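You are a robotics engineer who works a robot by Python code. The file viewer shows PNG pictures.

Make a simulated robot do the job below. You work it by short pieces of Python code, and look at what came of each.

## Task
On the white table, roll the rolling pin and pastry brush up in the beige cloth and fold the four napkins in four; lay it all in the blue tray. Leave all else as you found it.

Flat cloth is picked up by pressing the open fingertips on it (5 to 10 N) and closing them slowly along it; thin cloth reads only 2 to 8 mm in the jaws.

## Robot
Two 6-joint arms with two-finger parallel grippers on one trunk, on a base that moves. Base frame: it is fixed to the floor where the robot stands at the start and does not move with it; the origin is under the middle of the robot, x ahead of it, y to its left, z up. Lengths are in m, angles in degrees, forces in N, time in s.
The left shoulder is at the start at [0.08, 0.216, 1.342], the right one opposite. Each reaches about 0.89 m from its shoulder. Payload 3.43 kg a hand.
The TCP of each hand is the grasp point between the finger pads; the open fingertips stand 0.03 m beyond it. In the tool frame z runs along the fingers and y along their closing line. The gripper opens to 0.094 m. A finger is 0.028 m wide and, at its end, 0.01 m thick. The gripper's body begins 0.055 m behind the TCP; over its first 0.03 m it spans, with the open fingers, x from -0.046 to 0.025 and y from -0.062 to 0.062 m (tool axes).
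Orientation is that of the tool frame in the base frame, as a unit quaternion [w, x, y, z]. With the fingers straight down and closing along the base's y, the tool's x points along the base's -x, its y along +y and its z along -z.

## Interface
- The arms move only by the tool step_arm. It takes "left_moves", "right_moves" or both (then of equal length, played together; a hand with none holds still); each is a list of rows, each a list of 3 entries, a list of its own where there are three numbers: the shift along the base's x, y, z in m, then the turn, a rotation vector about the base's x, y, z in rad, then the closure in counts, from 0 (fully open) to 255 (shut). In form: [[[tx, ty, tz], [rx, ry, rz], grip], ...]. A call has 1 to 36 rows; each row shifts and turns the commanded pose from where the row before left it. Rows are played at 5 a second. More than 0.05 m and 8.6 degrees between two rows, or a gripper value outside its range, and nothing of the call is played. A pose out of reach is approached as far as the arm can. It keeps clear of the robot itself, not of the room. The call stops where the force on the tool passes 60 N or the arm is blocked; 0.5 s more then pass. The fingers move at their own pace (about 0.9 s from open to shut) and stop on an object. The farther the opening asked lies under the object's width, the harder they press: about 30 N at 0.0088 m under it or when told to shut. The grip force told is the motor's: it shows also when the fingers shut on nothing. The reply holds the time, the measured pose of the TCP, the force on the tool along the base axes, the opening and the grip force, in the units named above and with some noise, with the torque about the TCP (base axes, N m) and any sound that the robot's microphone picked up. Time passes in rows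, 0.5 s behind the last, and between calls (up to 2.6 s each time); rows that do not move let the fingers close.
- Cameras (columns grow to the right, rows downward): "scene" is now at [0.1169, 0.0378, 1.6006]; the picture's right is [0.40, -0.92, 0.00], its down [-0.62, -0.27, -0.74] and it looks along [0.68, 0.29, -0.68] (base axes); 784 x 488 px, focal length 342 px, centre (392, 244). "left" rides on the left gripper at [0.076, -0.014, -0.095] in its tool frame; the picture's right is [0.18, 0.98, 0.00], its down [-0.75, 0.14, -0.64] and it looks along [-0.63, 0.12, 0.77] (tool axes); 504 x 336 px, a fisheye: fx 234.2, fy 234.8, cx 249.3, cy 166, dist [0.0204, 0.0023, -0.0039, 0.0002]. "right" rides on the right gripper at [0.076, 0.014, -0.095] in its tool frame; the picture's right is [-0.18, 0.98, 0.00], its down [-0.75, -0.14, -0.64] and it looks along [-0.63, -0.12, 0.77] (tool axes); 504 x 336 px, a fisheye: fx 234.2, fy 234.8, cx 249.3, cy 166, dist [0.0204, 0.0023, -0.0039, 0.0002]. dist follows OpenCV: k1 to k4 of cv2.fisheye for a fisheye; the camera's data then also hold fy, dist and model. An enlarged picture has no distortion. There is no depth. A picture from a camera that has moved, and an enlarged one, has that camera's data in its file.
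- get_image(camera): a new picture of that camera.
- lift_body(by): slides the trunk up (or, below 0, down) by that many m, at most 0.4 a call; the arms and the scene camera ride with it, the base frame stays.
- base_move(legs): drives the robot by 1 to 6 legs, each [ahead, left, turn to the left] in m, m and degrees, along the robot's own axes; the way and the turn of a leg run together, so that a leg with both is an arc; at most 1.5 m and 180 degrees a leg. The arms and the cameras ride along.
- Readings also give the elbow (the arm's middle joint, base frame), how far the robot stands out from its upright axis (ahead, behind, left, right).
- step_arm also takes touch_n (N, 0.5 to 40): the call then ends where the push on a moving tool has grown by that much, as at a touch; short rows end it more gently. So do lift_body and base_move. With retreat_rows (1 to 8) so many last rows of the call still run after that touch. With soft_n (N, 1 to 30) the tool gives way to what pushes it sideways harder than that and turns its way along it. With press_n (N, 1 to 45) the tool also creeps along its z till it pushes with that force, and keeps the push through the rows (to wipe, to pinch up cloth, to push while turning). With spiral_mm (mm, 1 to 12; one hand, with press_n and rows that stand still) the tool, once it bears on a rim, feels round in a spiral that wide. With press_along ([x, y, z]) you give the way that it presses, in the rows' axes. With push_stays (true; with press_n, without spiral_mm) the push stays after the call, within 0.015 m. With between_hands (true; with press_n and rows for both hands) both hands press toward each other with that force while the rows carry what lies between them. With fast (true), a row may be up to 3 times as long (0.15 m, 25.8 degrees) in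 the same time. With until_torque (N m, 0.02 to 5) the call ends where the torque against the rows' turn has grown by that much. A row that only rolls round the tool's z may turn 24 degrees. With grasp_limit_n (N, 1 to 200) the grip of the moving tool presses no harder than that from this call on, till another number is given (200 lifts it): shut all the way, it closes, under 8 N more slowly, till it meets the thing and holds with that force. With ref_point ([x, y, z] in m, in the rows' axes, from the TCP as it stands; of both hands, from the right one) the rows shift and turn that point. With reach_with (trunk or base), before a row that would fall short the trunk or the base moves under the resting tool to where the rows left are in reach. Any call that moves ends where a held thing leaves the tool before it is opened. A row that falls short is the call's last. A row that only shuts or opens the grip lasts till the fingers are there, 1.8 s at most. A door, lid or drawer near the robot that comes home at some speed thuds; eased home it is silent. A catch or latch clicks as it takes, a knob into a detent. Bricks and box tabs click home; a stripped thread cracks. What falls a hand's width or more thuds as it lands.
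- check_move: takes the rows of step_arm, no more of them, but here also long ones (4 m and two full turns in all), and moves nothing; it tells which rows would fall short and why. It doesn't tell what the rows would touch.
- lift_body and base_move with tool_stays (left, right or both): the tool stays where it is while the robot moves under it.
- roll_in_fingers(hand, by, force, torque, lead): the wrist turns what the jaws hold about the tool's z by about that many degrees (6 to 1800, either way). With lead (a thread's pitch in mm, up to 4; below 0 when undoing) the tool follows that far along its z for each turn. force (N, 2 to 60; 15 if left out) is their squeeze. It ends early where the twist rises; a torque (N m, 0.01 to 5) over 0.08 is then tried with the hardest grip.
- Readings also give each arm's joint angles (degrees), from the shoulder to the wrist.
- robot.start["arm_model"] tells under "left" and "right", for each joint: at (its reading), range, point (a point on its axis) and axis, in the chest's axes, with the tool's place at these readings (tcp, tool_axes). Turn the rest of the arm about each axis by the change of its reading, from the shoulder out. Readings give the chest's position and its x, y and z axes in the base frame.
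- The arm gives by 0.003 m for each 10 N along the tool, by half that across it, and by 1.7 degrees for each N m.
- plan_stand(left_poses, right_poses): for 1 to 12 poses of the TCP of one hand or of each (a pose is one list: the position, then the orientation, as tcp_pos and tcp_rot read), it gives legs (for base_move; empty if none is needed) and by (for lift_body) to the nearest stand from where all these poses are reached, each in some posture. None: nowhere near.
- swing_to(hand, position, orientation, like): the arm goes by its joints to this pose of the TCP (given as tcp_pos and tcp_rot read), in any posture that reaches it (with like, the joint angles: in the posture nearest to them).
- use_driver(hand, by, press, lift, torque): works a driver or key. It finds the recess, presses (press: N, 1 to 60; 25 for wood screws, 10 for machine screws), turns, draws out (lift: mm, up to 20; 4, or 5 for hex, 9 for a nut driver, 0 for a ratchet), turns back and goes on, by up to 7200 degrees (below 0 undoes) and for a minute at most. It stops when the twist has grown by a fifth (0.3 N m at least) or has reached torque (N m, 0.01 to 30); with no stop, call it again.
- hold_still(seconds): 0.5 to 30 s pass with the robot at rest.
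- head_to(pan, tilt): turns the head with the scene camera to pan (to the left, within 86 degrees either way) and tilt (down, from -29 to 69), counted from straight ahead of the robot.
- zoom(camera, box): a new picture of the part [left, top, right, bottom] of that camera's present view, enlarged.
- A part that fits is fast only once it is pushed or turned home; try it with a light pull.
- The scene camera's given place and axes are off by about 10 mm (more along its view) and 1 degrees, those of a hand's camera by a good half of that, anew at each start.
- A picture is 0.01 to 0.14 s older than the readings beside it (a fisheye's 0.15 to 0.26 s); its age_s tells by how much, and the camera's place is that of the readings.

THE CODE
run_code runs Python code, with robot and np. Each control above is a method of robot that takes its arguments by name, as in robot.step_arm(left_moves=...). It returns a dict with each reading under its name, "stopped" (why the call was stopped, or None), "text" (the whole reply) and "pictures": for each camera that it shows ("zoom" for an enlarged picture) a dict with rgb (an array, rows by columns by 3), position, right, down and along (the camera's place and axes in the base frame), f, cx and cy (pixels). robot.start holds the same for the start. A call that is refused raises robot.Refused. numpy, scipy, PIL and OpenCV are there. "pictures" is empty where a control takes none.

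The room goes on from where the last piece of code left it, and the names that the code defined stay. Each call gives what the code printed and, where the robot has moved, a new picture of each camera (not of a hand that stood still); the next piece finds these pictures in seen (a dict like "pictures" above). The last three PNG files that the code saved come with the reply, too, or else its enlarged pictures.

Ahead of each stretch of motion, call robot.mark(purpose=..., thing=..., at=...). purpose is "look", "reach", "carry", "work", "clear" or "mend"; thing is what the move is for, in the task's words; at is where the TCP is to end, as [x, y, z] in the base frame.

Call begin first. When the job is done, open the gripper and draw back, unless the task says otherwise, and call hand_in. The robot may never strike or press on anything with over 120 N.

Request:
begin()

```text
The code runs in /workdir/runs/start0.
t: 0.0
left_tcp_pos: [0.4683, 0.4327, 0.8914]
left_tcp_rot: [0.0, 0.0, 1.0, 0.0]
left_ft_force: [0.0, 0.0, 0.0]
left_moment: [0.0, 0.0, 0.0]
left_gripper_width: 0.0941
left_grasp_force: 0.0
left_joint angles: [29.2, 16.5, 0.0, 96.8, 0.0, -113.3, -29.2]
left_elbow: [0.201, 0.283, 1.005]
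right_tcp_pos: [0.5792, -0.0543, 0.9446]
right_tcp_rot: [-0.001, 0.0, 1.0, 0.0]
right_ft_force: [0.0, 0.0, 0.0]
right_moment: [0.0, 0.0, 0.0]
right_gripper_width: 0.0941
right_grasp_force: 0.0
right_joint angles: [-17.9, 31.4, 0.0, 83.1, 0.0, -114.6, 18.0]
right_elbow: [0.29, -0.148, 1.052]
trunk travel left (down, up): [-0.674, 0.166]
robot x, y, heading: [0.0014, 0.0001, 0.2]
stands out: [0.63, 0.33, 0.5, 0.3]
chest position: [0.0003, 0.0001, 1.342]
chest axes: [[1.0, 0.0, -0.0002], [0.0, 1.0, -0.0001], [0.0002, 0.0001, 1.0]]
head pan, tilt: [23.6, 42.5]
at 0 s; pictures: scene, right, left
```

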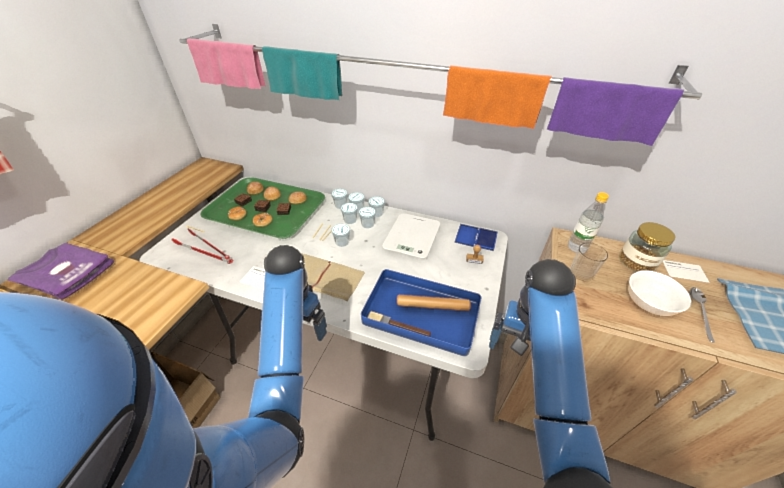

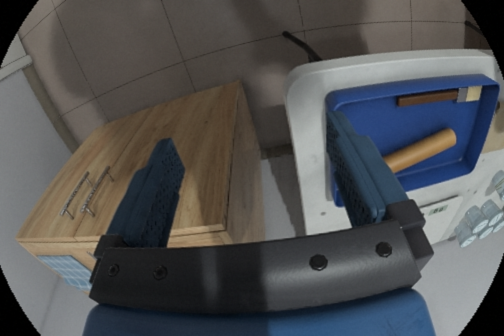

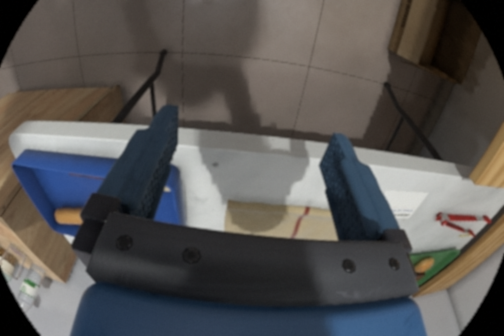

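```python
from PIL import Image
import json
print(robot.start.keys())
print(robot.start['text'])
for k,v in robot.start['pictures'].items():
    print(k, {kk:vv for kk,vv in v.items() if kk!='rgb'})
print(robot.start['arm_model'])
def sv(p,n): Image.fromarray(p['rgb']).save(n)
z=robot.zoom(camera='scene',box=[230,200,510,380]); sv(z['pictures']['zoom'],'z1.png'); print({kk:vv for kk,vv in z['pictures']['zoom'].items() if kk!='rgb'})
z=robot.zoom(camera='scene',box=[160,10,400,160]); sv(z['pictures']['zoom'],'z2.png')
z=robot.zoom(camera='scene',box=[430,40,720,200]); sv(z['pictures']['zoom'],'z3.png')
```

```text
dict_keys(['stopped', 'text', 't', 'left_tcp_pos', 'left_tcp_rot', 'left_ft_force', 'left_moment', 'left_gripper_width', 'left_grasp_force', 'left_joint angles', 'left_elbow', 'right_tcp_pos', 'right_tcp_rot', 'right_ft_force', 'right_moment', 'right_gripper_width', 'right_grasp_force', 'right_joint angles', 'right_elbow', 'trunk travel left (down, up)', 'robot x, y, heading', 'stands out', 'chest position', 'chest axes', 'head pan, tilt', 'pictures', 'arm_model'])
t: 0.0
left_tcp_pos: [0.4683, 0.4327, 0.8914]
left_tcp_rot: [0.0, 0.0, 1.0, 0.0]
left_ft_force: [0.0, 0.0, 0.0]
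left_moment: [0.0, 0.0, 0.0]
left_gripper_width: 0.0941
left_grasp_force: 0.0
left_joint angles: [29.2, 16.5, 0.0, 96.8, 0.0, -113.3, -29.2]
left_elbow: [0.201, 0.283, 1.005]
right_tcp_pos: [0.5792, -0.0543, 0.9446]
right_tcp_rot: [-0.001, 0.0, 1.0, 0.0]
right_ft_force: [0.0, 0.0, 0.0]
right_moment: [0.0, 0.0, 0.0]
right_gripper_width: 0.0941
right_grasp_force: 0.0
right_joint angles: [-17.9, 31.4, 0.0, 83.1, 0.0, -114.6, 18.0]
right_elbow: [0.29, -0.148, 1.052]
trunk travel left (down, up): [-0.674, 0.166]
robot x, y, heading: [0.0014, 0.0001, 0.2]
stands out: [0.63, 0.33, 0.5, 0.3]
chest position: [0.0003, 0.0001, 1.342]
chest axes: [[1.0, 0.0, -0.0002], [0.0, 1.0, -0.0001], [0.0002, 0.0001, 1.0]]
head pan, tilt: [23.6, 42.5]
scene {'position': array([0.1169, 0.0378, 1.6006]), 'right': array([ 0.3996, -0.9167,  0.    ]), 'down': array([-0.6191, -0.2699, -0.7375]), 'along': array([ 0.676 ,  0.2948, -0.6754]), 'f': 341.9, 'cx': 392.0, 'cy': 244.0, 'age_s': 0.018}
right {'position': array([ 0.5036, -0.0404,  1.0391]), 'right': array([ 1.853e-01,  9.827e-01, -9.000e-04]), 'down': array([ 0.7538, -0.1416,  0.6417]), 'along': array([ 0.6305, -0.1196, -0.767 ]), 'f': 234.2, 'cx': 249.3, 'cy': 166.0, 'fy': 234.8, 'dist': array([ 0.0204,  0.0023, -0.0039,  0.0002]), 'model': 'fisheye', 'age_s': 0.237}
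left {'position': array([0.3917, 0.4181, 0.9866]), 'right': array([-1.831e-01,  9.831e-01, -9.000e-04]), 'down': array([0.7533, 0.1408, 0.6424]), 'along': array([ 0.6317,  0.117 , -0.7664]), 'f': 234.2, 'cx': 249.3, 'cy': 166.0, 'fy': 234.8, 'dist': array([ 0.0204,  0.0023, -0.0039,  0.0002]), 'model': 'fisheye', 'age_s': 0.206}
{'left': {'at': [29.22, 16.5, 0.0, 96.79, 0.01, -113.32, -29.25], 'range': [[-107.0, 107.0], [-66.0, 124.0], [0.0, 0.0], [2.0, 147.0], [-164.0, 164.0], [-115.0, 115.0], [-172.0, 172.0]], 'point': [[0.0796, 0.2155, 0.1021], [0.0797, 0.2155, 0.0002], [0.1066, 0.2306, -0.104], [0.2006, 0.2831, -0.3367], [0.2948, 0.3358, -0.3305], [0.4679, 0.4327, -0.2451], [0.4679, 0.4326, -0.3151]], 'axis': [[-0.0002, -0.0001, 1.0], [0.4882, -0.8727, 0.0001], [0.0, 0.0, 0.0], [0.4882, -0.8727, 0.0001], [-0.8015, -0.4484, -0.3956], [0.4881, -0.8728, 0.0003], [0.0002, 0.0004, 1.0]], 'slides': [False, False, False, False, False, False, False], 'tcp': [0.4678, 0.4326, -0.4501], 'tool_axes': [[-1.0, 0.0006, 0.0002], [0.0006, 1.0, -0.0004], [-0.0002, -0.0004, -1.0]]}, 'right': {'at': [-17.92, 31.4, 0.0, 83.07, -0.01, -114.57, 17.95], 'range': [[-107.0, 107.0], [-66.0, 124.0], [0.0, 0.0], [2.0, 147.0], [-164.0, 164.0], [-115.0, 115.0], [-172.0, 172.0]], 'point': [[0.0796, -0.2157, 0.1021], [0.0797, -0.2157, 0.0002], [0.1336, -0.1983, -0.0926], [0.2895, -0.1479, -0.2898], [0.392, -0.1147, -0.2814], [0.579, -0.0543, -0.1919], [0.579, -0.0543, -0.2619]], 'axis': [[0.0002, 0.0001, -1.0], [0.3076, -0.9515, 0.0], [0.0, 0.0, 0.0], [0.3076, -0.9515, 0.0], [0.866, 0.28, 0.4143], [0.3076, -0.9515, 0.0001], [-0.0014, -0.0006, -1.0]], 'slides': [False, False, False, False, False, False, False], 'tcp': [0.5788, -0.0544, -0.3969], 'tool_axes': [[-1.0, 0.0007, 0.0014], [0.0007, 1.0, -0.0006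], [-0.0014, -0.0006, -1.0]]}}
{'position': array([0.1169, 0.0378, 1.6006]), 'right': array([ 0.3996, -0.9167,  0.    ]), 'down': array([-0.6191, -0.2699, -0.7375]), 'along': array([ 0.676 ,  0.2948, -0.6754]), 'f': 926.9, 'cx': 451.6, 'cy': 119.3, 'age_s': 0.018}
at 0 s; pictures: z1.png, z2.png, z3.png
```

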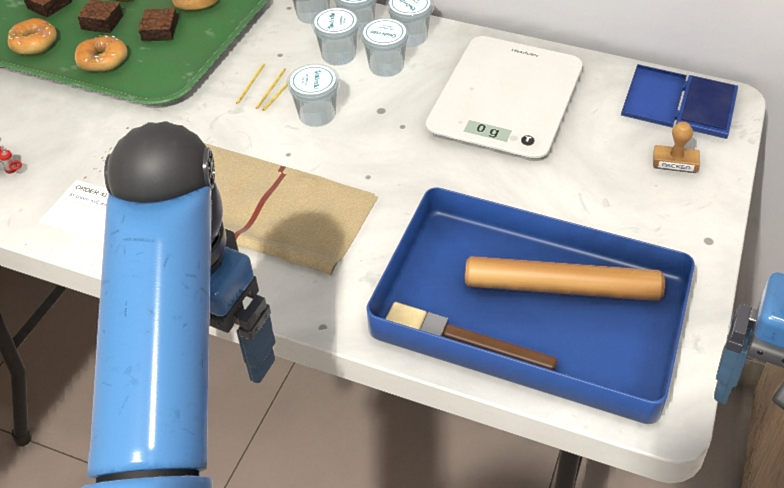

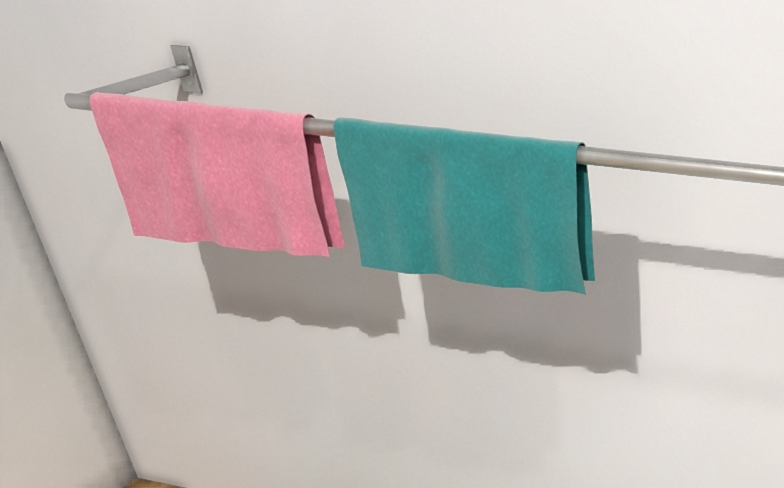

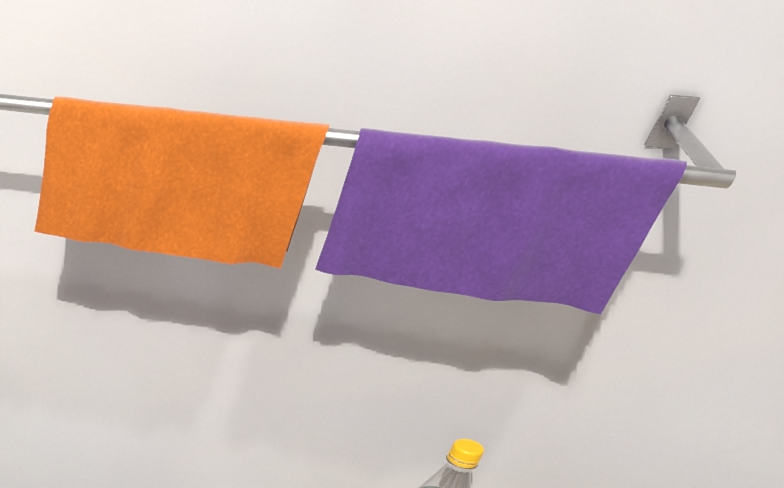

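```python
z=robot.zoom(camera='scene',box=[240,230,380,320]); sv(z['pictures']['zoom'],'z1.png')
z=robot.zoom(camera='left',box=[150,130,450,260]); sv(z['pictures']['zoom'],'z2.png')
z=robot.zoom(camera='scene',box=[0,130,330,340]); sv(z['pictures']['zoom'],'z3.png')
```

```text
at 0 s; pictures: z1.png, z2.png, z3.png
```

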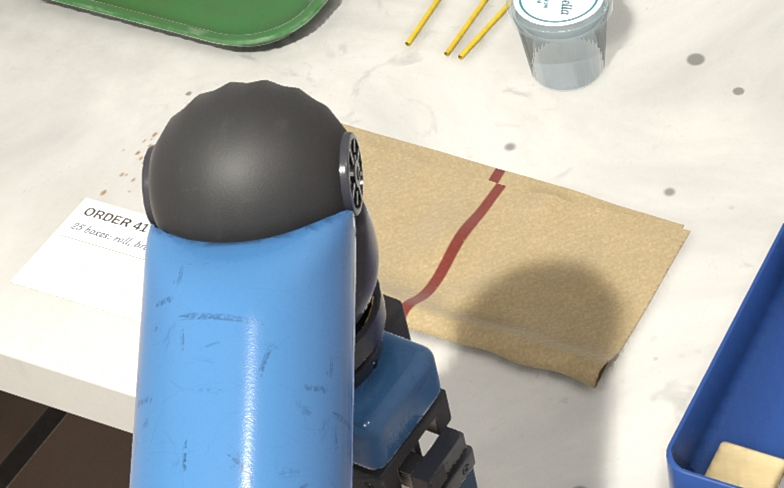

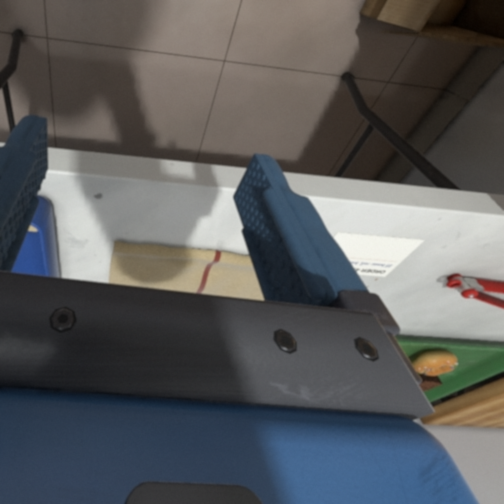

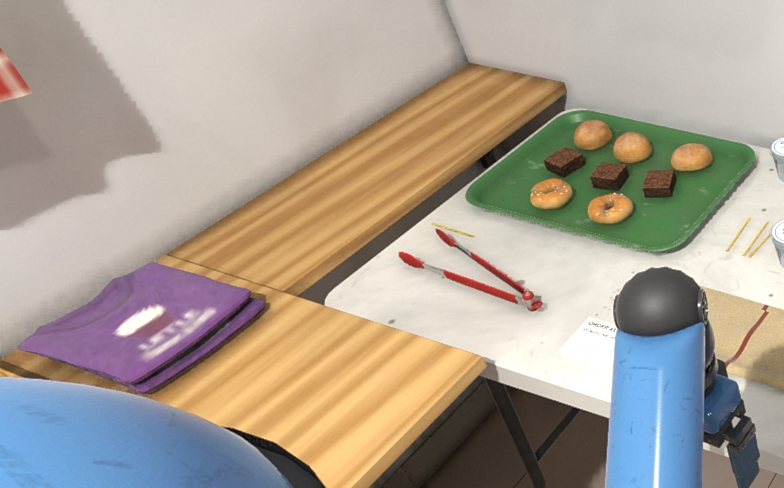

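```python
import cv2
from scipy.spatial.transform import Rotation as Rot
np.set_printoptions(precision=4,suppress=True,linewidth=160)
def ray(p,u,v):
    if p.get('model')=='fisheye':
        K=np.array([[p['f'],0,p['cx']],[0,p['fy'],p['cy']],[0,0,1.]])
        xd=(u-p['cx'])/p['f']; yd=(v-p['cy'])/p['fy']; td=np.hypot(xd,yd); k=p['dist']; t=td
        for _ in range(20):
            t=td/(1+k[0]*t**2+k[1]*t**4+k[2]*t**6+k[3]*t**8)
        s=np.sin(t)/max(td,1e-9); c=np.array([xd*s,yd*s,np.cos(t)])
    else:
        c=np.array([(u-p['cx'])/p['f'],(v-p['cy'])/p['f'],1.])
    d=c[0]*np.array(p['right'])+c[1]*np.array(p['down'])+c[2]*np.array(p['along'])
    return np.array(p['position'],float), d/np.linalg.norm(d)
def onz(p,u,v,z):
    o,d=ray(p,u,v); return o+d*(z-o[2])/d[2]
def onx(p,u,v,x):
    o,d=ray(p,u,v); return o+d*(x-o[0])/d[0]
def proj(p,X):
    X=np.atleast_2d(np.array(X,float))-np.array(p['position'])
    c=np.stack([X@np.array(p['right']),X@np.array(p['down']),X@np.array(p['along'])],1)
    if p.get('model')=='fisheye':
        r=np.hypot(c[:,0],c[:,1]); t=np.arctan2(r,c[:,2]); k=p['dist']
        td=t*(1+k[0]*t**2+k[1]*t**4+k[2]*t**6+k[3]*t**8)
        return np.stack([p['cx']+p['f']*td*c[:,0]/np.maximum(r,1e-9),p['cy']+p['fy']*td*c[:,1]/np.maximum(r,1e-9)],1)
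    return np.stack([p['cx']+p['f']*c[:,0]/c[:,2],p['cy']+p['f']*c[:,1]/c[:,2]],1)
def tri(*obs):
    A=np.zeros((3,3));b=np.zeros(3);rs=[]
    for p,u,v in obs:
        o,d=ray(p,u,v);M=np.eye(3)-np.outer(d,d);A+=M;b+=M@o;rs.append((o,M))
    X=np.linalg.solve(A,b)
    return X,np.array([np.linalg.norm(M@(X-o)) for o,M in rs])
def zm(cam,box,n=None):
    p=robot.zoom(camera=cam,box=box)['pictures']['zoom']
    if n: sv(p,n)
    return p
S0=robot.start['pictures']
zs=zm('scene',[230,200,510,380]); zl=zm('left',[150,130,450,260]); zs2=zm('scene',[240,230,380,320])
zr=zm('right',[280,30,504,260],'z1.png')
print(tri((zs,323,327),(zl,98,196)))
print(tri((zs2,597,386),(zl,114,240)))
print(tri((zs2,11,283),(zl,423,240)))
```

```text
(array([0.6128, 0.4101, 0.7305]), array([0.0028, 0.0028]))
(array([0.683 , 0.4373, 0.729 ]), array([0.0024, 0.0024]))
(array([0.5971, 0.7974, 0.7458]), array([0.0035, 0.0035]))
at 0 s; pictures: z1.png
```

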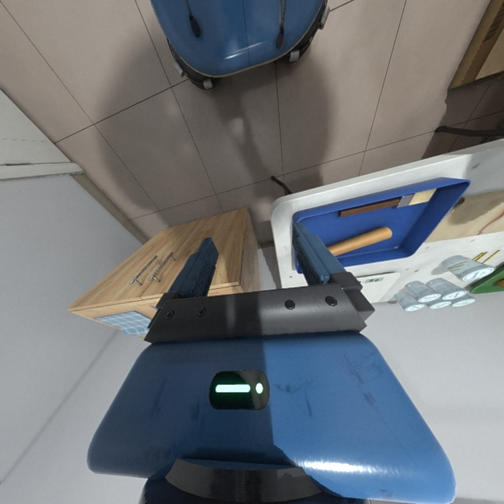

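```python
def topdown(p,z,xr,yr,res=0.001,name=None,grid=0.1):
    # image: up=+x, left=+y
    xs=np.arange(xr[1],xr[0],-res); ys=np.arange(yr[1],yr[0],-res)
    XX,YY=np.meshgrid(xs,ys,indexing='ij')
    uv=proj(p,np.stack([XX.ravel(),YY.ravel(),np.full(XX.size,z)],1)).reshape(XX.shape+(2,)).astype(np.float32)
    im=cv2.remap(np.ascontiguousarray(p['rgb']),uv[...,0]-0.5,uv[...,1]-0.5,cv2.INTER_CUBIC)
    raw=im.copy()
    if grid:
        ov=im.copy()
        for x in np.arange(np.ceil(xr[0]/grid-1e-6)*grid,xr[1],grid):
            r=int(round((xr[1]-x)/res)); cv2.line(ov,(0,r),(im.shape[1],r),(255,0,0),1); cv2.putText(im,'%.2f'%x,(2,r-2),0,0.45,(0,0,0),1);cv2.putText(ov,'%.2f'%x,(2,r-2),0,0.45,(0,0,0),1)
        for y in np.arange(np.ceil(yr[0]/grid-1e-6)*grid,yr[1],grid):
            c=int(round((yr[1]-y)/res)); cv2.line(ov,(c,0),(c,im.shape[0]),(255,0,0),1); cv2.putText(im,'%.2f'%y,(c+2,12),0,0.45,(0,0,0),1);cv2.putText(ov,'%.2f'%y,(c+2,12),0,0.45,(0,0,0),1)
        im=cv2.addWeighted(im,0.65,ov,0.35,0)
    if name: Image.fromarray(im).save(name)
    return raw
zb=zm('scene',[130,150,530,400])
topdown(zb,0.735,(0.45,1.3),(-0.15,1.45),0.001,'map.png');
```

```text
at 0 s; pictures: map.png
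```

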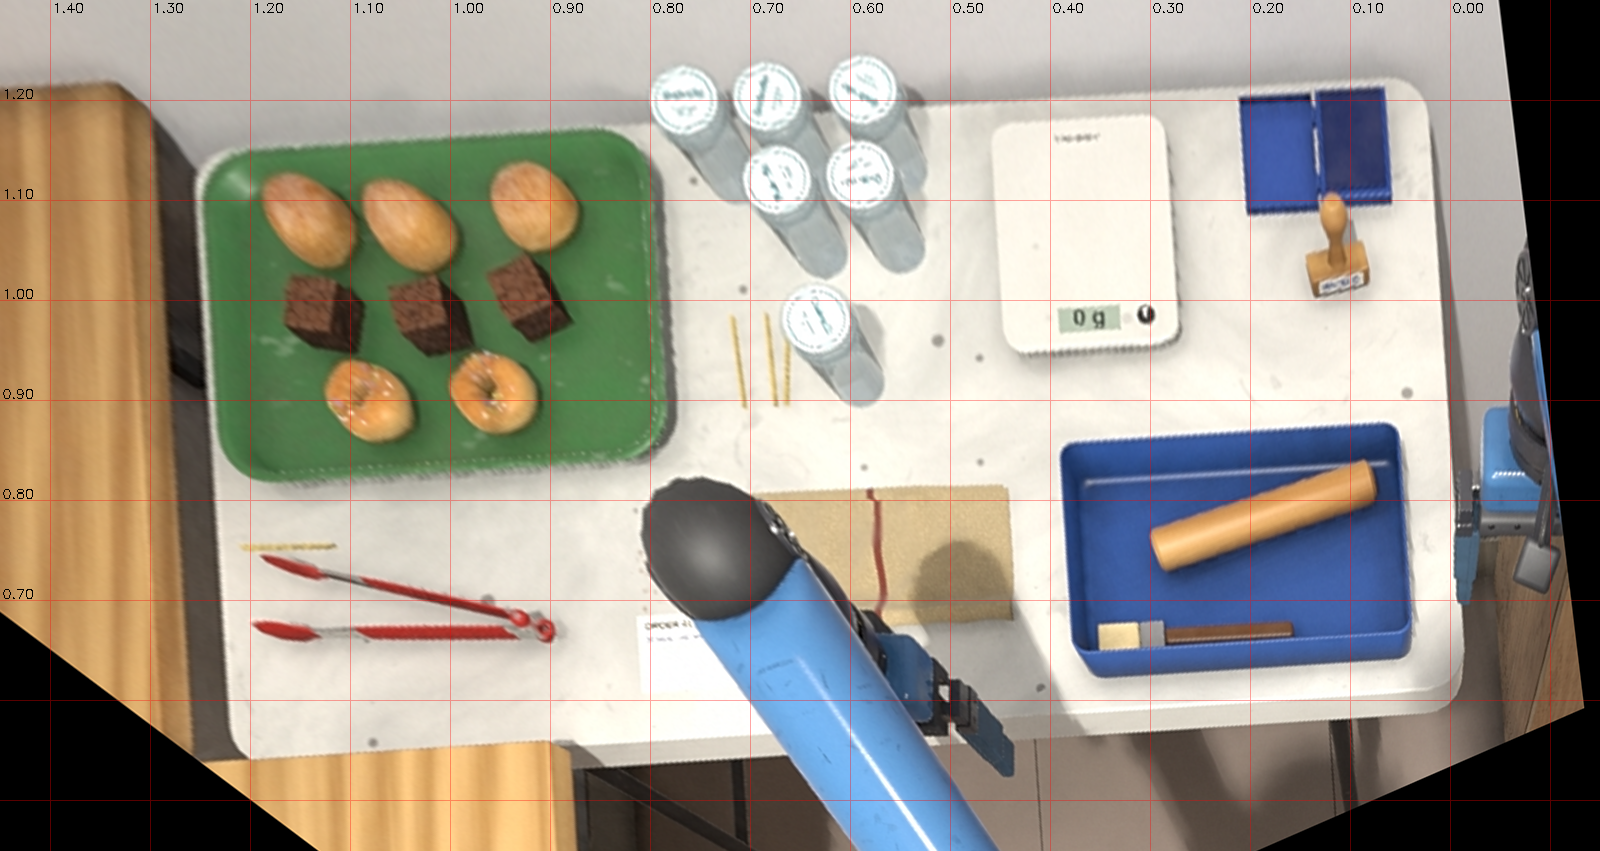

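```python
print('bench corner',tri((S0['scene'],207,287),(S0['left'],471,178)))
for uv in [(392,55),(440,70),(392,0)]: print(onz(S0['left'],*uv,0.2))
print('feet',onz(S0['left'],164,52,0),onz(S0['left'],386,84,0))
robot.mark(purpose='look',thing='the way to the white table',at=[0.468,0.433,0.891])
r=robot.head_to(pan=72,tilt=35)
print(r['text'])
```

```text
bench corner (array([0.5272, 0.8559, 0.7696]), array([0.0026, 0.0026]))
[0.4281 0.9522 0.2   ]
[0.3942 1.2114 0.2   ]
[0.2398 0.8759 0.2   ]
feet [0.6498 0.0954 0.    ] [0.5807 1.1199 0.    ]
t: 1.6
left_tcp_pos: [0.4683, 0.4327, 0.8914]
left_tcp_rot: [0.0, 0.0, 1.0, 0.0]
left_ft_force: [-0.1, 0.2, -0.1]
left_moment: [0.0, -0.02, 0.0]
left_gripper_width: 0.0941
left_grasp_force: 0.2
left_joint angles: [29.2, 16.5, 0.0, 96.8, 0.0, -113.3, -29.3]
left_elbow: [0.201, 0.283, 1.005]
right_tcp_pos: [0.5792, -0.0543, 0.9446]
right_tcp_rot: [-0.001, 0.0, 1.0, 0.0]
right_ft_force: [0.0, -0.3, 0.0]
right_moment: [-0.01, 0.0, 0.0]
right_gripper_width: 0.0941
right_grasp_force: 0.1
right_joint angles: [-17.9, 31.4, 0.0, 83.1, 0.0, -114.6, 18.0]
right_elbow: [0.29, -0.148, 1.052]
trunk travel left (down, up): [-0.674, 0.166]
robot x, y, heading: [0.0014, 0.0001, 0.2]
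stands out: [0.63, 0.33, 0.5, 0.3]
chest position: [0.0003, 0.0001, 1.342]
chest axes: [[1.0, 0.0, -0.0002], [0.0, 1.0, -0.0001], [0.0002, 0.0001, 1.0]]
head pan, tilt: [72.0, 34.9]
at 2 s; pictures: scene
```

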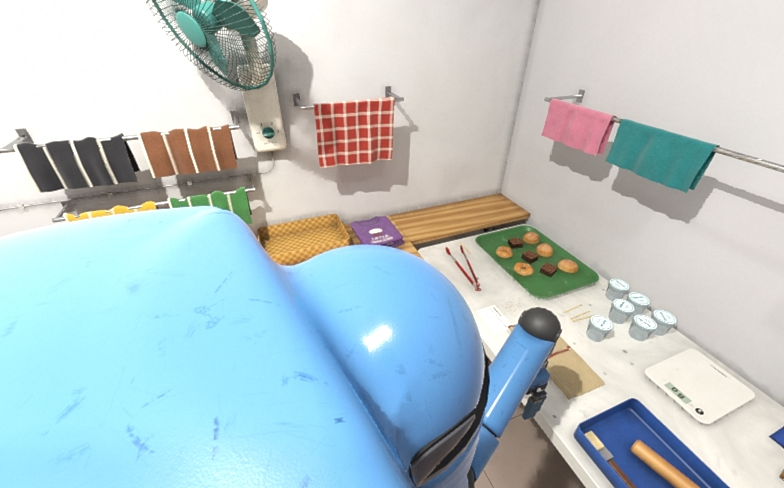

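```python
S1=seen['scene']
a=zm('scene',[0,90,280,260],'z1.png'); b=zm('scene',[520,70,784,230],'z2.png'); c=zm('scene',[460,280,660,420],'z3.png')
```

```text
at 2 s; pictures: z1.png, z2.png, z3.png
```

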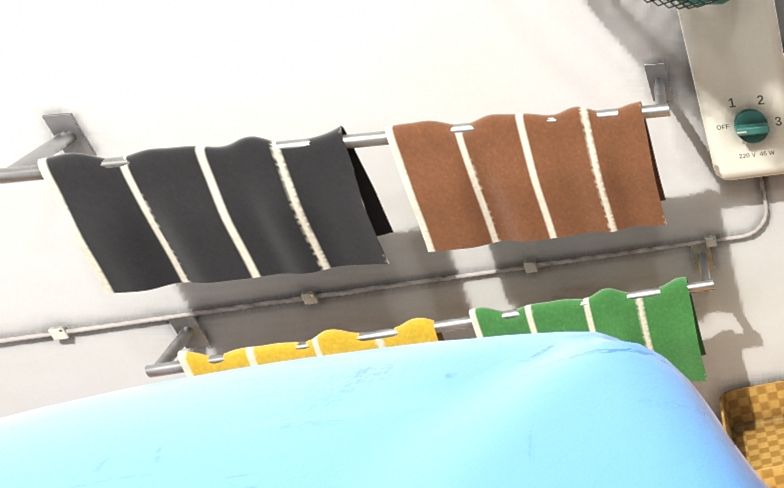

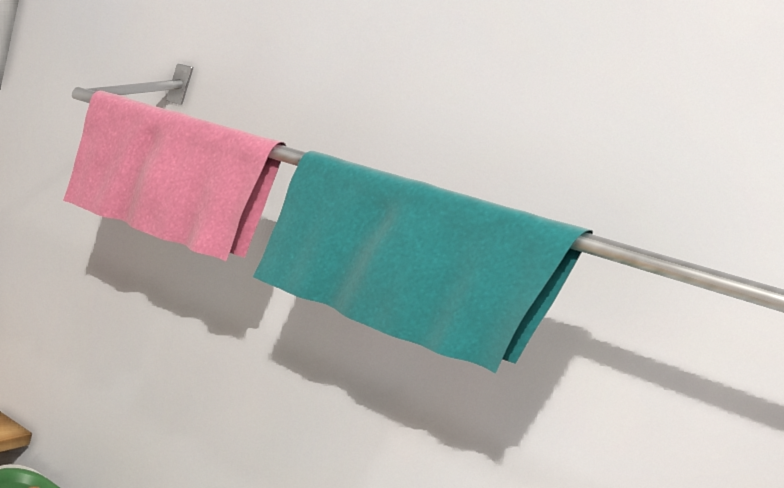

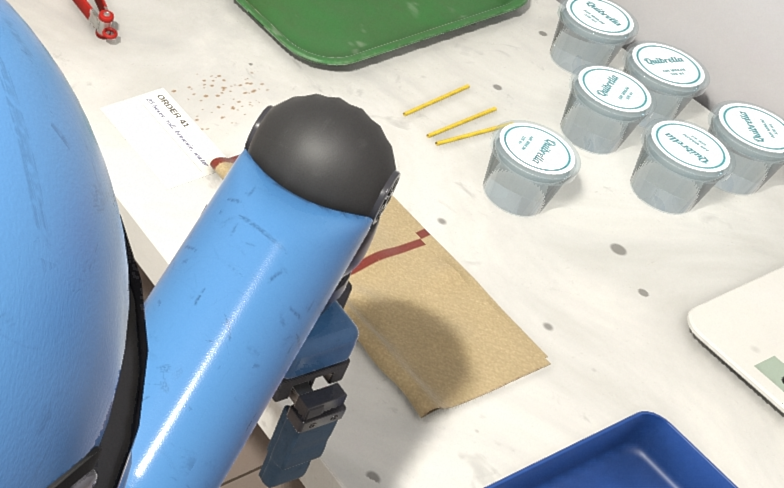

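```python
print(S1['position'])
print('rail left end',tri((S0['scene'],181,40),(S1,546,99)))
print('teal top right',tri((S0['scene'],341,55),(S1,719,146)))
print('teal bot right',tri((S0['scene'],339,100),(S1,687,192)))
print('bracket',tri((S0['scene'],217,32),(S1,581,97)))
def onplane(p,u,v,P,n):
    o,d=ray(p,u,v); return o+d*((np.array(P)-o)@n)/(d@n)
n=np.array([np.cos(np.radians(3)),np.sin(np.radians(3)),0])
for nm,uv in [('brR',(680,76)),('brL',(217,32))]:
    print(nm,onplane(S0['scene'],*uv,[1.24,0.05,0],n))
for off in (0.10,0.14,0.18):
    print(off,[onplane(S0['scene'],*uv,np.array([1.24,0.05,0])-off*n,n) for uv in [(694,95),(186,40),(450,66),(550,76),(443,116),(534,128)]])
AM=robot.start['arm_model']
def fk(side,q,full=False):
    m=AM[side]; Rm=np.eye(3); t=np.zeros(3); pts=[]
    for i in range(7):
        a=np.array(m['axis'][i]); p=np.array(m['point'][i]); pts.append(Rm@p+t)
        if np.linalg.norm(a)<0.5: continue
        Ri=Rot.from_rotvec(a/np.linalg.norm(a)*np.radians(q[i]-m['at'][i])).as_matrix()
        t=t+Rm@(p-Ri@p); Rm=Rm@Ri
    P=Rm@np.array(m['tcp'])+t; A=Rm@np.array(m['tool_axes']).T
    return (P,A,pts) if full else (P,A)
print(fk('left',r['left_joint angles']), fk('right',r['right_joint angles']))
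```

```text
[0.0615 0.0956 1.6134]
rail left end (array([1.0397, 1.2192, 1.3256]), array([0.003, 0.003]))
teal top right (array([1.2106, 0.7005, 1.2943]), array([0.0008, 0.0008]))
teal bot right (array([1.1014, 0.6574, 1.1901]), array([0., 0.]))
bracket (array([1.1786, 1.1945, 1.3277]), array([0.0021, 0.0021]))
brR [ 1.2563 -0.2605  1.3298]
brL [1.18   1.1954 1.3295]
0.1 [array([ 1.1572, -0.2804,  1.3171]), array([1.0774, 1.2413, 1.3196]), array([1.1266, 0.3028, 1.3246]), array([1.1403, 0.0411, 1.3256]), array([1.1263, 0.3082, 1.1839]), array([1.1402, 0.0433, 1.187 ])]
0.14 [array([ 1.1165, -0.268 ,  1.3282]), array([1.0398, 1.1942, 1.3306]), array([1.0871, 0.2924, 1.3354]), array([1.1003, 0.041 , 1.3364]), array([1.0868, 0.2976, 1.2003]), array([1.1002, 0.0431, 1.2032])]
0.18 [array([ 1.0758, -0.2555,  1.3392]), array([1.0023, 1.1471, 1.3416]), array([1.0476, 0.2821, 1.3462]), array([1.0602, 0.0409, 1.3471]), array([1.0473, 0.287 , 1.2166]), array([1.0601, 0.0429, 1.2194])]
(array([ 0.4679,  0.4325, -0.45  ]), array([[-1.    ,  0.0018,  0.0002],
       [ 0.0018,  1.    , -0.    ],
       [-0.0002, -0.    , -1.    ]])) (array([ 0.5788, -0.0546, -0.3967]), array([[-1.    ,  0.0018, -0.0014],
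       [ 0.0018,  1.    , -0.0004],
       [ 0.0014, -0.0005, -1.    ]]))
at 2 s; pictures: none, as the robot has not moved
```

```python
a=zm('left',[120,0,504,200],'z1.png')
print({k:v for k,v in a.items() if k!='rgb'})
topdown(a,0.0,(-0.6,1.0),(-0.4,1.4),0.002,'map.png',grid=0.2);
```

```text
{'position': array([0.3917, 0.4181, 0.9866]), 'right': array([-0.183 ,  0.9831, -0.0008]), 'down': array([0.7533, 0.1408, 0.6424]), 'along': array([ 0.6317,  0.117 , -0.7664]), 'f': 174.2, 'cx': 130.3, 'cy': 373.3, 'age_s': 0.193}
at 2 s; pictures: z1.png, map.png
```

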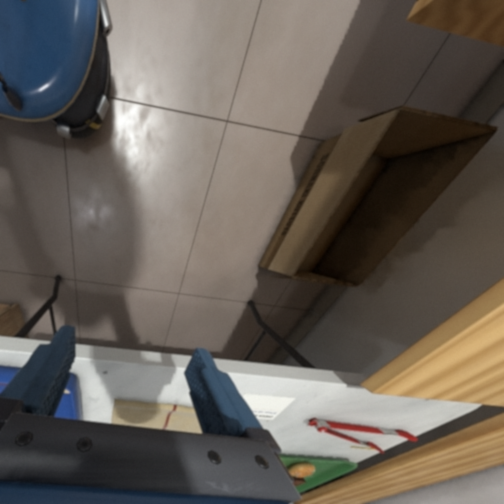

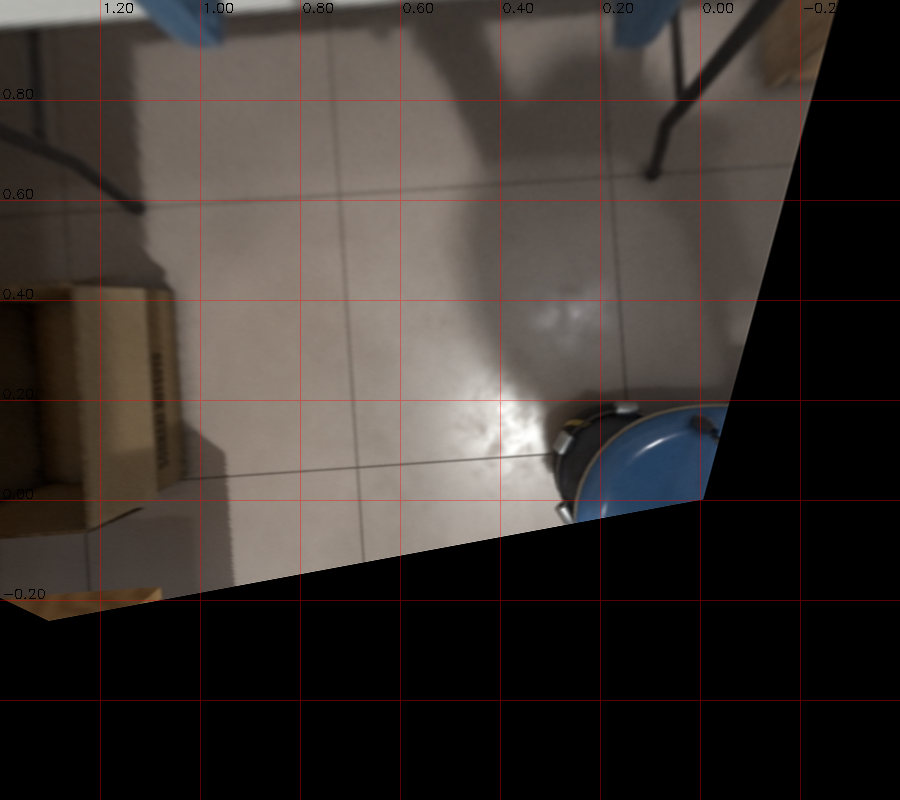

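```python
robot.mark(purpose='reach',thing='beige cloth on the white table',at=[0.68,0.93,0.891])
r=robot.base_move(legs=[[0.25,0.465,3.0]])
r=robot.head_to(pan=5,tilt=56)
print(r['text'])
```

```text
t: 6.2
left_tcp_pos: [0.6864, 0.922, 0.891]
left_tcp_rot: [-0.001, -0.025, 1.0, 0.0]
left_ft_force: [-0.3, 0.2, -0.4]
left_moment: [-0.07, 0.07, -0.01]
left_gripper_width: 0.0941
left_grasp_force: 0.1
left_joint angles: [29.2, 16.5, 0.0, 96.7, 0.0, -113.3, -29.2]
left_elbow: [0.426, 0.759, 1.005]
right_tcp_pos: [0.821, 0.4409, 0.9445]
right_tcp_rot: [-0.001, -0.024, 1.0, -0.001]
right_ft_force: [0.5, -1.9, -0.1]
right_moment: [0.1, 0.02, -0.01]
right_gripper_width: 0.0941
right_grasp_force: 0.1
right_joint angles: [-17.9, 31.4, 0.0, 83.0, 0.0, -114.6, 17.9]
right_elbow: [0.536, 0.333, 1.052]
trunk travel left (down, up): [-0.674, 0.166]
robot x, y, heading: [0.243, 0.4665, 2.7]
stands out: [0.63, 0.41, 0.5, 0.36]
chest position: [0.2401, 0.4668, 1.342]
chest axes: [[0.9988, 0.0492, -0.0003], [-0.0492, 0.9988, -0.0002], [0.0003, 0.0002, 1.0]]
head pan, tilt: [5.1, 55.9]
at 6 s; pictures: scene, right, left
```

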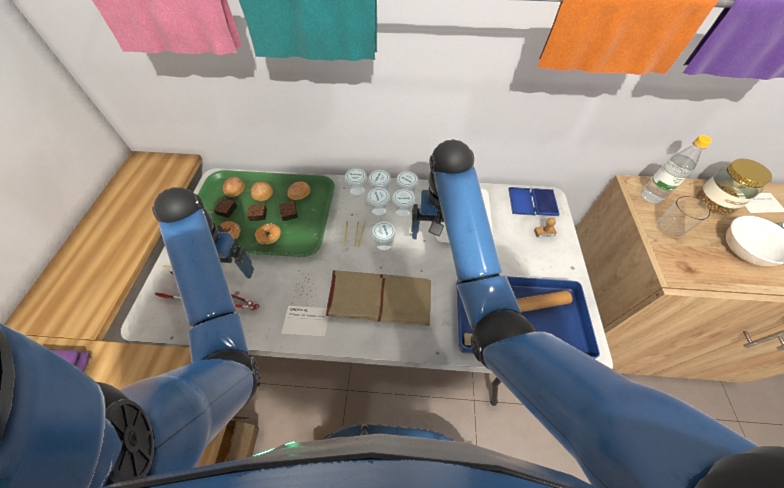

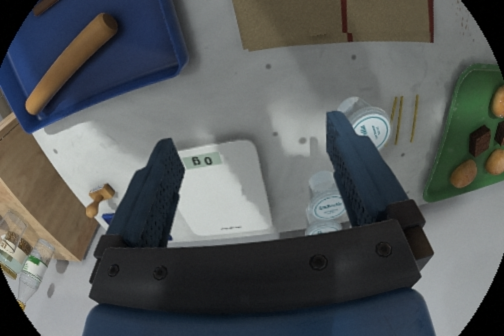

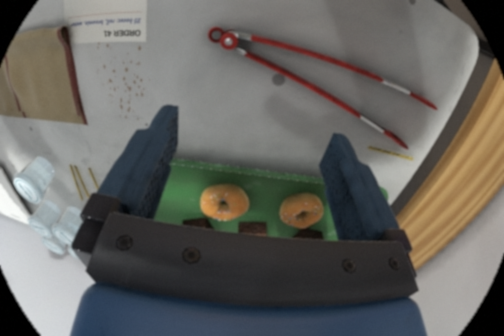

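```python
S2=dict(seen)
zs=zm('scene',[310,255,450,342],'z1.png')
zr=zm('right',[220,0,450,110],'z2.png')
zl=zm('left',[0,10,130,140],'z3.png')
```

```text
at 6 s; pictures: z1.png, z2.png, z3.png
```

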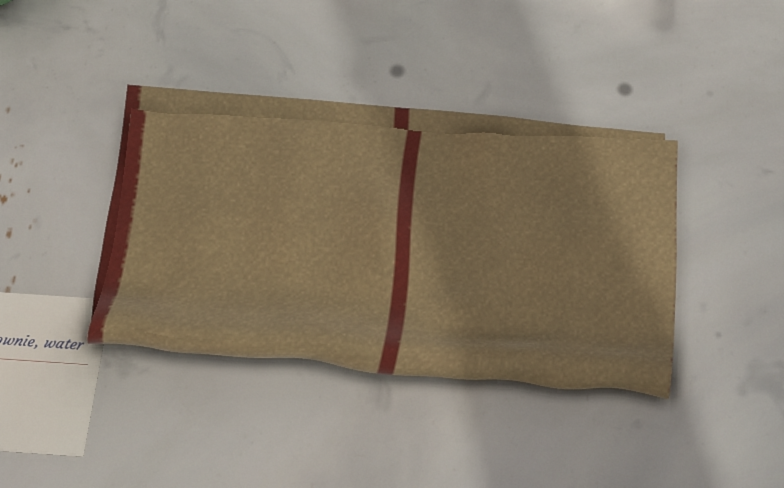

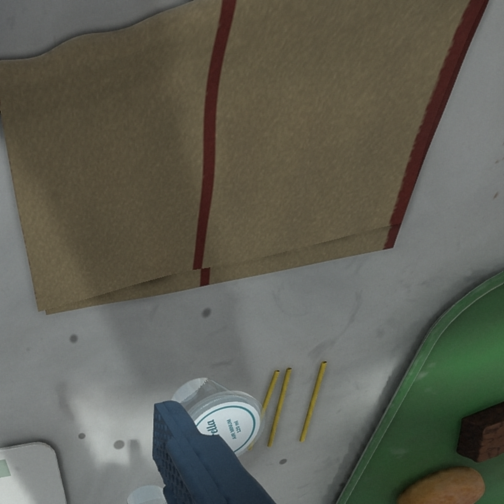

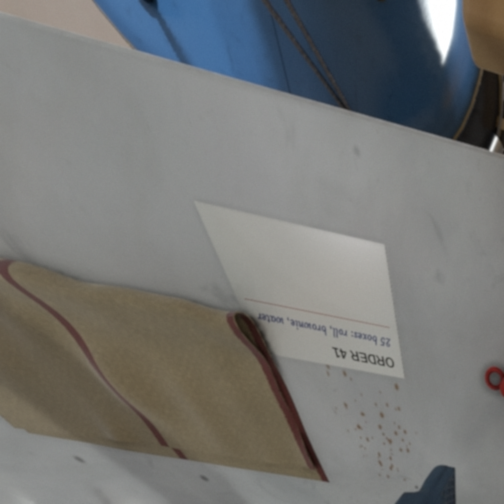

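```python
pts={'botFL':[(zs,128,85),(zr,394,248),(zl,329,481)],
'botFR':[(zs,665,134),(zr,46,314)],
'topFR':[(zs,678,141),(zr,37,310)],
'topFL':[(zs,132,110),(zr,397,224)],
'dot1':[(zs,397,71),(zr,206,313),(zl,204,478)],
'dot2':[(zs,625,89),(zr,73,338),(zl,79,459)],
'card':[(zs,83,457),(zl,194,201)],
'foldL':[(zs,88,343),(zl,228,314)]}
for k,o in pts.items():
    print(k,tri(*o),[onz(*x,0.735)[:2] for x in o])
zb=zm('scene',[110,150,630,400])
topdown(zb,0.735,(0.5,1.05),(-0.05,1.0),0.0008,'map.png',grid=0.05);
for nm,a,b in [('teal BR',(339,100),(376,60)),('orange BL',(443,116),(540,67)),('orange BR',(534,128),(665,75)),('purple BL',(548,129),(685,73)),('teal BL',(269,91),(256,57)),('pink BL',(199,82),(124,53)),('pink BR',(259,88),(237,54))]:
    print(nm,tri((S0['scene'],*a),(S2['scene'],*b)))
```

```text
botFL (array([0.7975, 0.7122, 0.7386]), array([0.0035, 0.0028, 0.0053])) [array([0.803 , 0.7122]), array([0.7999, 0.7185]), array([0.7935, 0.7114])]
botFR (array([0.8067, 0.4413, 0.7461]), array([0.0002, 0.0002])) [array([0.8127, 0.4406]), array([0.809 , 0.4412])]
topFR (array([0.802 , 0.4346, 0.7491]), array([0., 0.])) [array([0.8097, 0.4339]), array([0.8048, 0.4338])]
topFL (array([0.7833, 0.7038, 0.7455]), array([0.0004, 0.0004])) [array([0.7892, 0.7069]), array([0.7844, 0.7124])]
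dot1 (array([0.8253, 0.5785, 0.7374]), array([0.0029, 0.0019, 0.0045])) [array([0.83  , 0.5786]), array([0.8275, 0.581 ]), array([0.8216, 0.5774])]
dot2 (array([0.8307, 0.4625, 0.7366]), array([0.0034, 0.0012, 0.0045])) [array([0.8356, 0.4627]), array([0.8323, 0.4631]), array([0.8265, 0.4623])]
card (array([0.6063, 0.6869, 0.7404]), array([0.0044, 0.0044])) [array([0.6124, 0.6872]), array([0.602 , 0.6843])]
foldL (array([0.6562, 0.6934, 0.7545]), array([0.002, 0.002])) [array([0.6656, 0.6983]), array([0.6579, 0.6766])]
teal BR (array([1.017 , 0.6046, 1.2248]), array([0.0004, 0.0004]))
orange BL (array([1.0413, 0.2851, 1.2202]), array([0.0011, 0.0011]))
orange BR (array([1.0605, 0.0433, 1.2165]), array([0.0026, 0.0026]))
purple BL (array([1.0633, 0.009 , 1.2201]), array([0.0012, 0.0012]))
teal BL (array([0.9854, 0.8378, 1.2298]), array([0.0002, 0.0002]))
pink BL (array([0.9516, 1.0919, 1.2356]), array([0.0008, 0.0008]))
pink BR (array([0.9837, 0.8744, 1.2342]), array([0.0006, 0.0006]))
at 6 s; pictures: map.png
```

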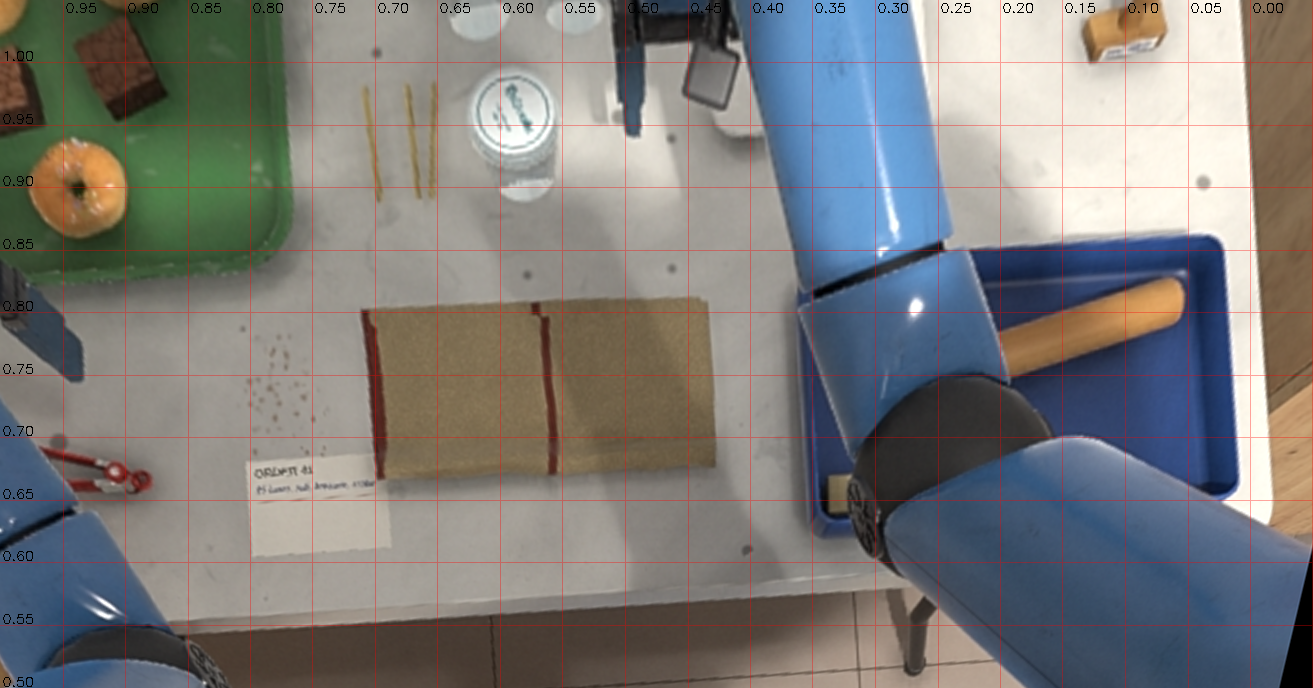

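```python
from scipy.interpolate import PchipInterpolator
from scipy.spatial.transform import Slerp
from scipy.optimize import least_squares
TH=3.0
R0=Rot.from_matrix(np.diag([-1.,1,-1]))
def RT(spin=0,tilt=0,roll=0,yaw=None):
    return Rot.from_euler('z',TH if yaw is None else yaw,degrees=True)*Rot.from_euler('x',roll,degrees=True)*Rot.from_euler('y',-tilt,degrees=True)*Rot.from_euler('z',spin,degrees=True)*R0
EX=np.array([np.cos(np.radians(TH)),np.sin(np.radians(TH)),0]); EY=np.array([-EX[1],EX[0],0]); EZ=np.array([0,0,1.])
LAST=r; GR={'left':0,'right':0}
def cur(s):
    q=LAST[s+'_tcp_rot']; return np.array(LAST[s+'_tcp_pos'],float),Rot.from_quat([q[1],q[2],q[3],q[0]])
def cnt(w): return int(round(np.clip(255*(1-w/0.094),0,255)))
def upd(r,show=True):
    global LAST; LAST=r
    if show:
        print('t',r['t'],'stopped:',r['stopped'],'base',r['robot x, y, heading'],'chest z',r['chest position'][2])
        for s in ('left','right'):
            print(' ',s,r[s+'_tcp_pos'],'z-axis',cur(s)[1].apply([0,0,1]).round(2),'F',r[s+'_ft_force'],'w',r[s+'_gripper_width'],'gF',r[s+'_grasp_force'],'q',r[s+'_joint angles'])
        ex=[l for l in r['text'].split('\n') if not l.startswith(('left_','right_','t:','trunk travel','robot x','stands out','chest ','head pan'))]
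        if ex: print('  ',ex)
    return r
def plan(L=None,R=None,step=0.04,ang=7.5,ease=True,nmin=1,start=None):
    W={s:w for s,w in (('left',L),('right',R)) if w is not None}
    K={}
    for s,w in W.items():
        p,o=cur(s) if start is None else start[s][:2]
        P=[p];O=[o];G=[GR[s] if start is None else start[s][2]]
        for x in w:
            P.append(P[-1] if x[0] is None else np.array(x[0],float)); O.append(O[-1] if x[1] is None else x[1]); G.append(G[-1] if len(x)<3 or x[2] is None else x[2])
        K[s]=(np.array(P),Rot.concatenate(O),np.array(G,float))
    m=len(next(iter(K.values()))[0])-1
    dt=[max(max(np.linalg.norm(P[i+1]-P[i])/step,np.degrees((O[i+1]*O[i].inv()).magnitude())/ang,0.3) for P,O,G in K.values()) for i in range(m)]
    T=np.r_[0,np.cumsum(dt)]
    n=max(nmin,int(np.ceil(T[-1]))+(1 if ease and T[-1]>2 else 0))
    while True:
        v=np.ones(n)
        if ease and n>=4: v[0]=v[-1]=0.5
        tt=np.clip(np.r_[0,np.cumsum(v)]/v.sum()*T[-1],0,T[-1])
        out={};tr={};ok=True
        for s,(P,O,G) in K.items():
            pp=PchipInterpolator(T,P)(tt); oo=Slerp(T,O)(tt); gg=np.interp(tt,T,G)
            dp=np.diff(pp,axis=0); dr=(oo[1:]*oo[:-1].inv()).as_rotvec()
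            if np.linalg.norm(dp,axis=1).max()>0.049 or np.degrees(np.linalg.norm(dr,axis=1).max())>8.5: ok=False
            out[s+'_moves']=[[dp[i].tolist(),dr[i].tolist(),int(round(gg[i+1]))] for i in range(n)]
            tr[s]=(pp,oo)
        if ok: return out,tr
        n+=1
def go(L=None,R=None,step=0.04,ang=7.5,ease=True,nmin=1,hold=0,show=True,**kw):
    out,tr=plan(L,R,step,ang,ease,nmin)
    for k in out: out[k]+= [[[0,0,0],[0,0,0],out[k][-1][2]] for _ in range(hold)]
    n=len(next(iter(out.values())))
    for i in range(0,n,36):
        part={k:v[i:i+36] for k,v in out.items()}
        r=robot.step_arm(**part,**kw)
        for k,v in part.items(): GR[k.split('_')[0]]=v[-1][2]
        upd(r,show and (i+36>=n or r['stopped'] is not None))
        if r['stopped']: break
    return r
def chk(L=None,R=None,**kw):
    out,tr=plan(L,R,**kw); n=len(next(iter(out.values())))
    if n>36: print('rows',n); out={k:v[:36] for k,v in out.items()}
    print(n,robot.check_move(**out)['text'])
IDX=[0,1,3,4,5,6]
def ik(s,p,o,chest,hd,q0):
    Rc=Rot.from_euler('z',hd,degrees=True); pl=Rc.inv().apply(np.array(p)-chest); ol=(Rc.inv()*o).as_matrix()
    rg=np.array(AM[s]['range'])[IDX]
    def f(x):
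        q=np.zeros(7);q[IDX]=x;P,A=fk(s,q)
        return np.r_[(P-pl)*10,(A-ol).ravel()*0.7]
    x=least_squares(f,np.clip(np.array(q0)[IDX],rg[:,0]+.1,rg[:,1]-.1),bounds=(rg[:,0],rg[:,1]),xtol=1e-6,ftol=1e-8)
    q=np.zeros(7);q[IDX]=x.x
    return q,np.linalg.norm(x.fun)
def iks(s,poses,chest=None,hd=None,q0=None,pr=True):
    chest=np.array(LAST['chest position']) if chest is None else np.array(chest); hd=LAST['robot x, y, heading'][2] if hd is None else hd
    q=LAST[s+'_joint angles'] if q0 is None else q0; res=[]
    for x in poses:
        q,e=ik(s,x[0],x[1],chest,hd,q); res.append((q,e))
        if pr: print(' ',s,np.array(x[0]).round(3),q[IDX].round(0),'ok' if e<0.01 else 'FAIL %.3f'%e)
    return res
for cz in (1.342,1.40):
  print(cz)
  for s,sp,y in (('left',-90,0.655),('right',90,0.49)):
    iks(s,[([0.77,y,0.774],RT(sp)),([0.70,y,0.92],RT(sp,10)),([0.60,y-0.025,1.03],RT(sp,25)),([0.70,y-0.025,0.92],RT(sp,15)),([0.835,y-0.02,0.78],RT(sp,10))],chest=[0.24,0.4668,cz])
```

```text
1.342
  left [0.77  0.655 0.774] [ -7.  17.  74.   0. -92. -83.] ok
  left [0.7   0.655 0.92 ] [  -8.    5.  117.   -2. -112.  -82.] ok
  left [0.6  0.63 1.03] [ -24.   -7.  147.  -17. -115.  -75.] FAIL 0.216
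  left [0.7  0.63 0.92] [ -13.    3.  119.   -3. -107.  -79.] ok
  left [0.835 0.635 0.78 ] [ -9.  23.  66.  -2. -79. -81.] ok
  right [0.77  0.49  0.774] [-25.  24.  64.  -0. -88. -65.] ok
  right [0.7  0.49 0.92] [ -32.   12.  107.   -6. -111.  -61.] ok
  right [0.6   0.465 1.03 ] [ -46.   -2.  143.  -21. -115.  -58.] FAIL 0.116
  right [0.7   0.465 0.92 ] [ -30.    8.  113.   -8. -107.  -63.] ok
  right [0.835 0.47  0.78 ] [-22.  28.  59.  -4. -77. -68.] ok
1.4
  left [0.77  0.655 0.774] [ -7.  19.  61.   0. -80. -83.] ok
  left [0.7   0.655 0.92 ] [  -8.    2.  110.   -1. -102.  -82.] ok
  left [0.6  0.63 1.03] [ -19.  -14.  144.   -8. -106.  -75.] ok
  left [0.7  0.63 0.92] [-13.  -1. 112.  -3. -97. -78.] ok
  left [0.835 0.635 0.78 ] [ -9.  26.  51.  -2. -67. -80.] ok
  right [0.77  0.49  0.774] [-25.  28.  47.  -0. -75. -65.] ok
  right [0.7  0.49 0.92] [ -32.   10.  100.   -5. -101.  -60.] ok
  right [0.6   0.465 1.03 ] [ -45.   -4.  135.  -19. -112.  -55.] ok
  right [0.7   0.465 0.92 ] [-30.   5. 105.  -8. -97. -62.] ok
  right [0.835 0.47  0.78 ] [-22.  32.  40.  -4. -63. -67.] ok
at 6 s; pictures: none, as the robot has not moved
```

```python
robot.mark(purpose='reach',thing='top layer of the beige cloth',at=[0.755,0.657,0.80])
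upd(robot.lift_body(by=0.045),False)
g=cnt(0.036)
go(L=[([0.755,0.657,0.805],RT(-90),g)],R=[([0.767,0.485,0.805],RT(90),g)]);
```

```text
t 10.9 stopped: None base [0.243, 0.4665, 2.7] chest z 1.3871
  left [0.7554, 0.6572, 0.8064] z-axis [-0. -0. -1.] F [0.5, 1.7, -1.5] w 0.035 gF 0.1 q [-6.4, 15.1, 0.0, 75.3, 0.3, -90.5, -83.4]
  right [0.7673, 0.4853, 0.8048] z-axis [ 0. -0. -1.] F [0.5, -0.7, 0.3] w 0.0378 gF 0.0 q [-25.0, 23.7, 0.0, 62.1, -0.1, -85.7, -65.2]
   ["left joints allow a turn about the tool's z of: [80.0, -250.0]", "right joints allow a turn about the tool's z of: [230.0, -100.0]"]
at 11 s; pictures: scene, right, left
```

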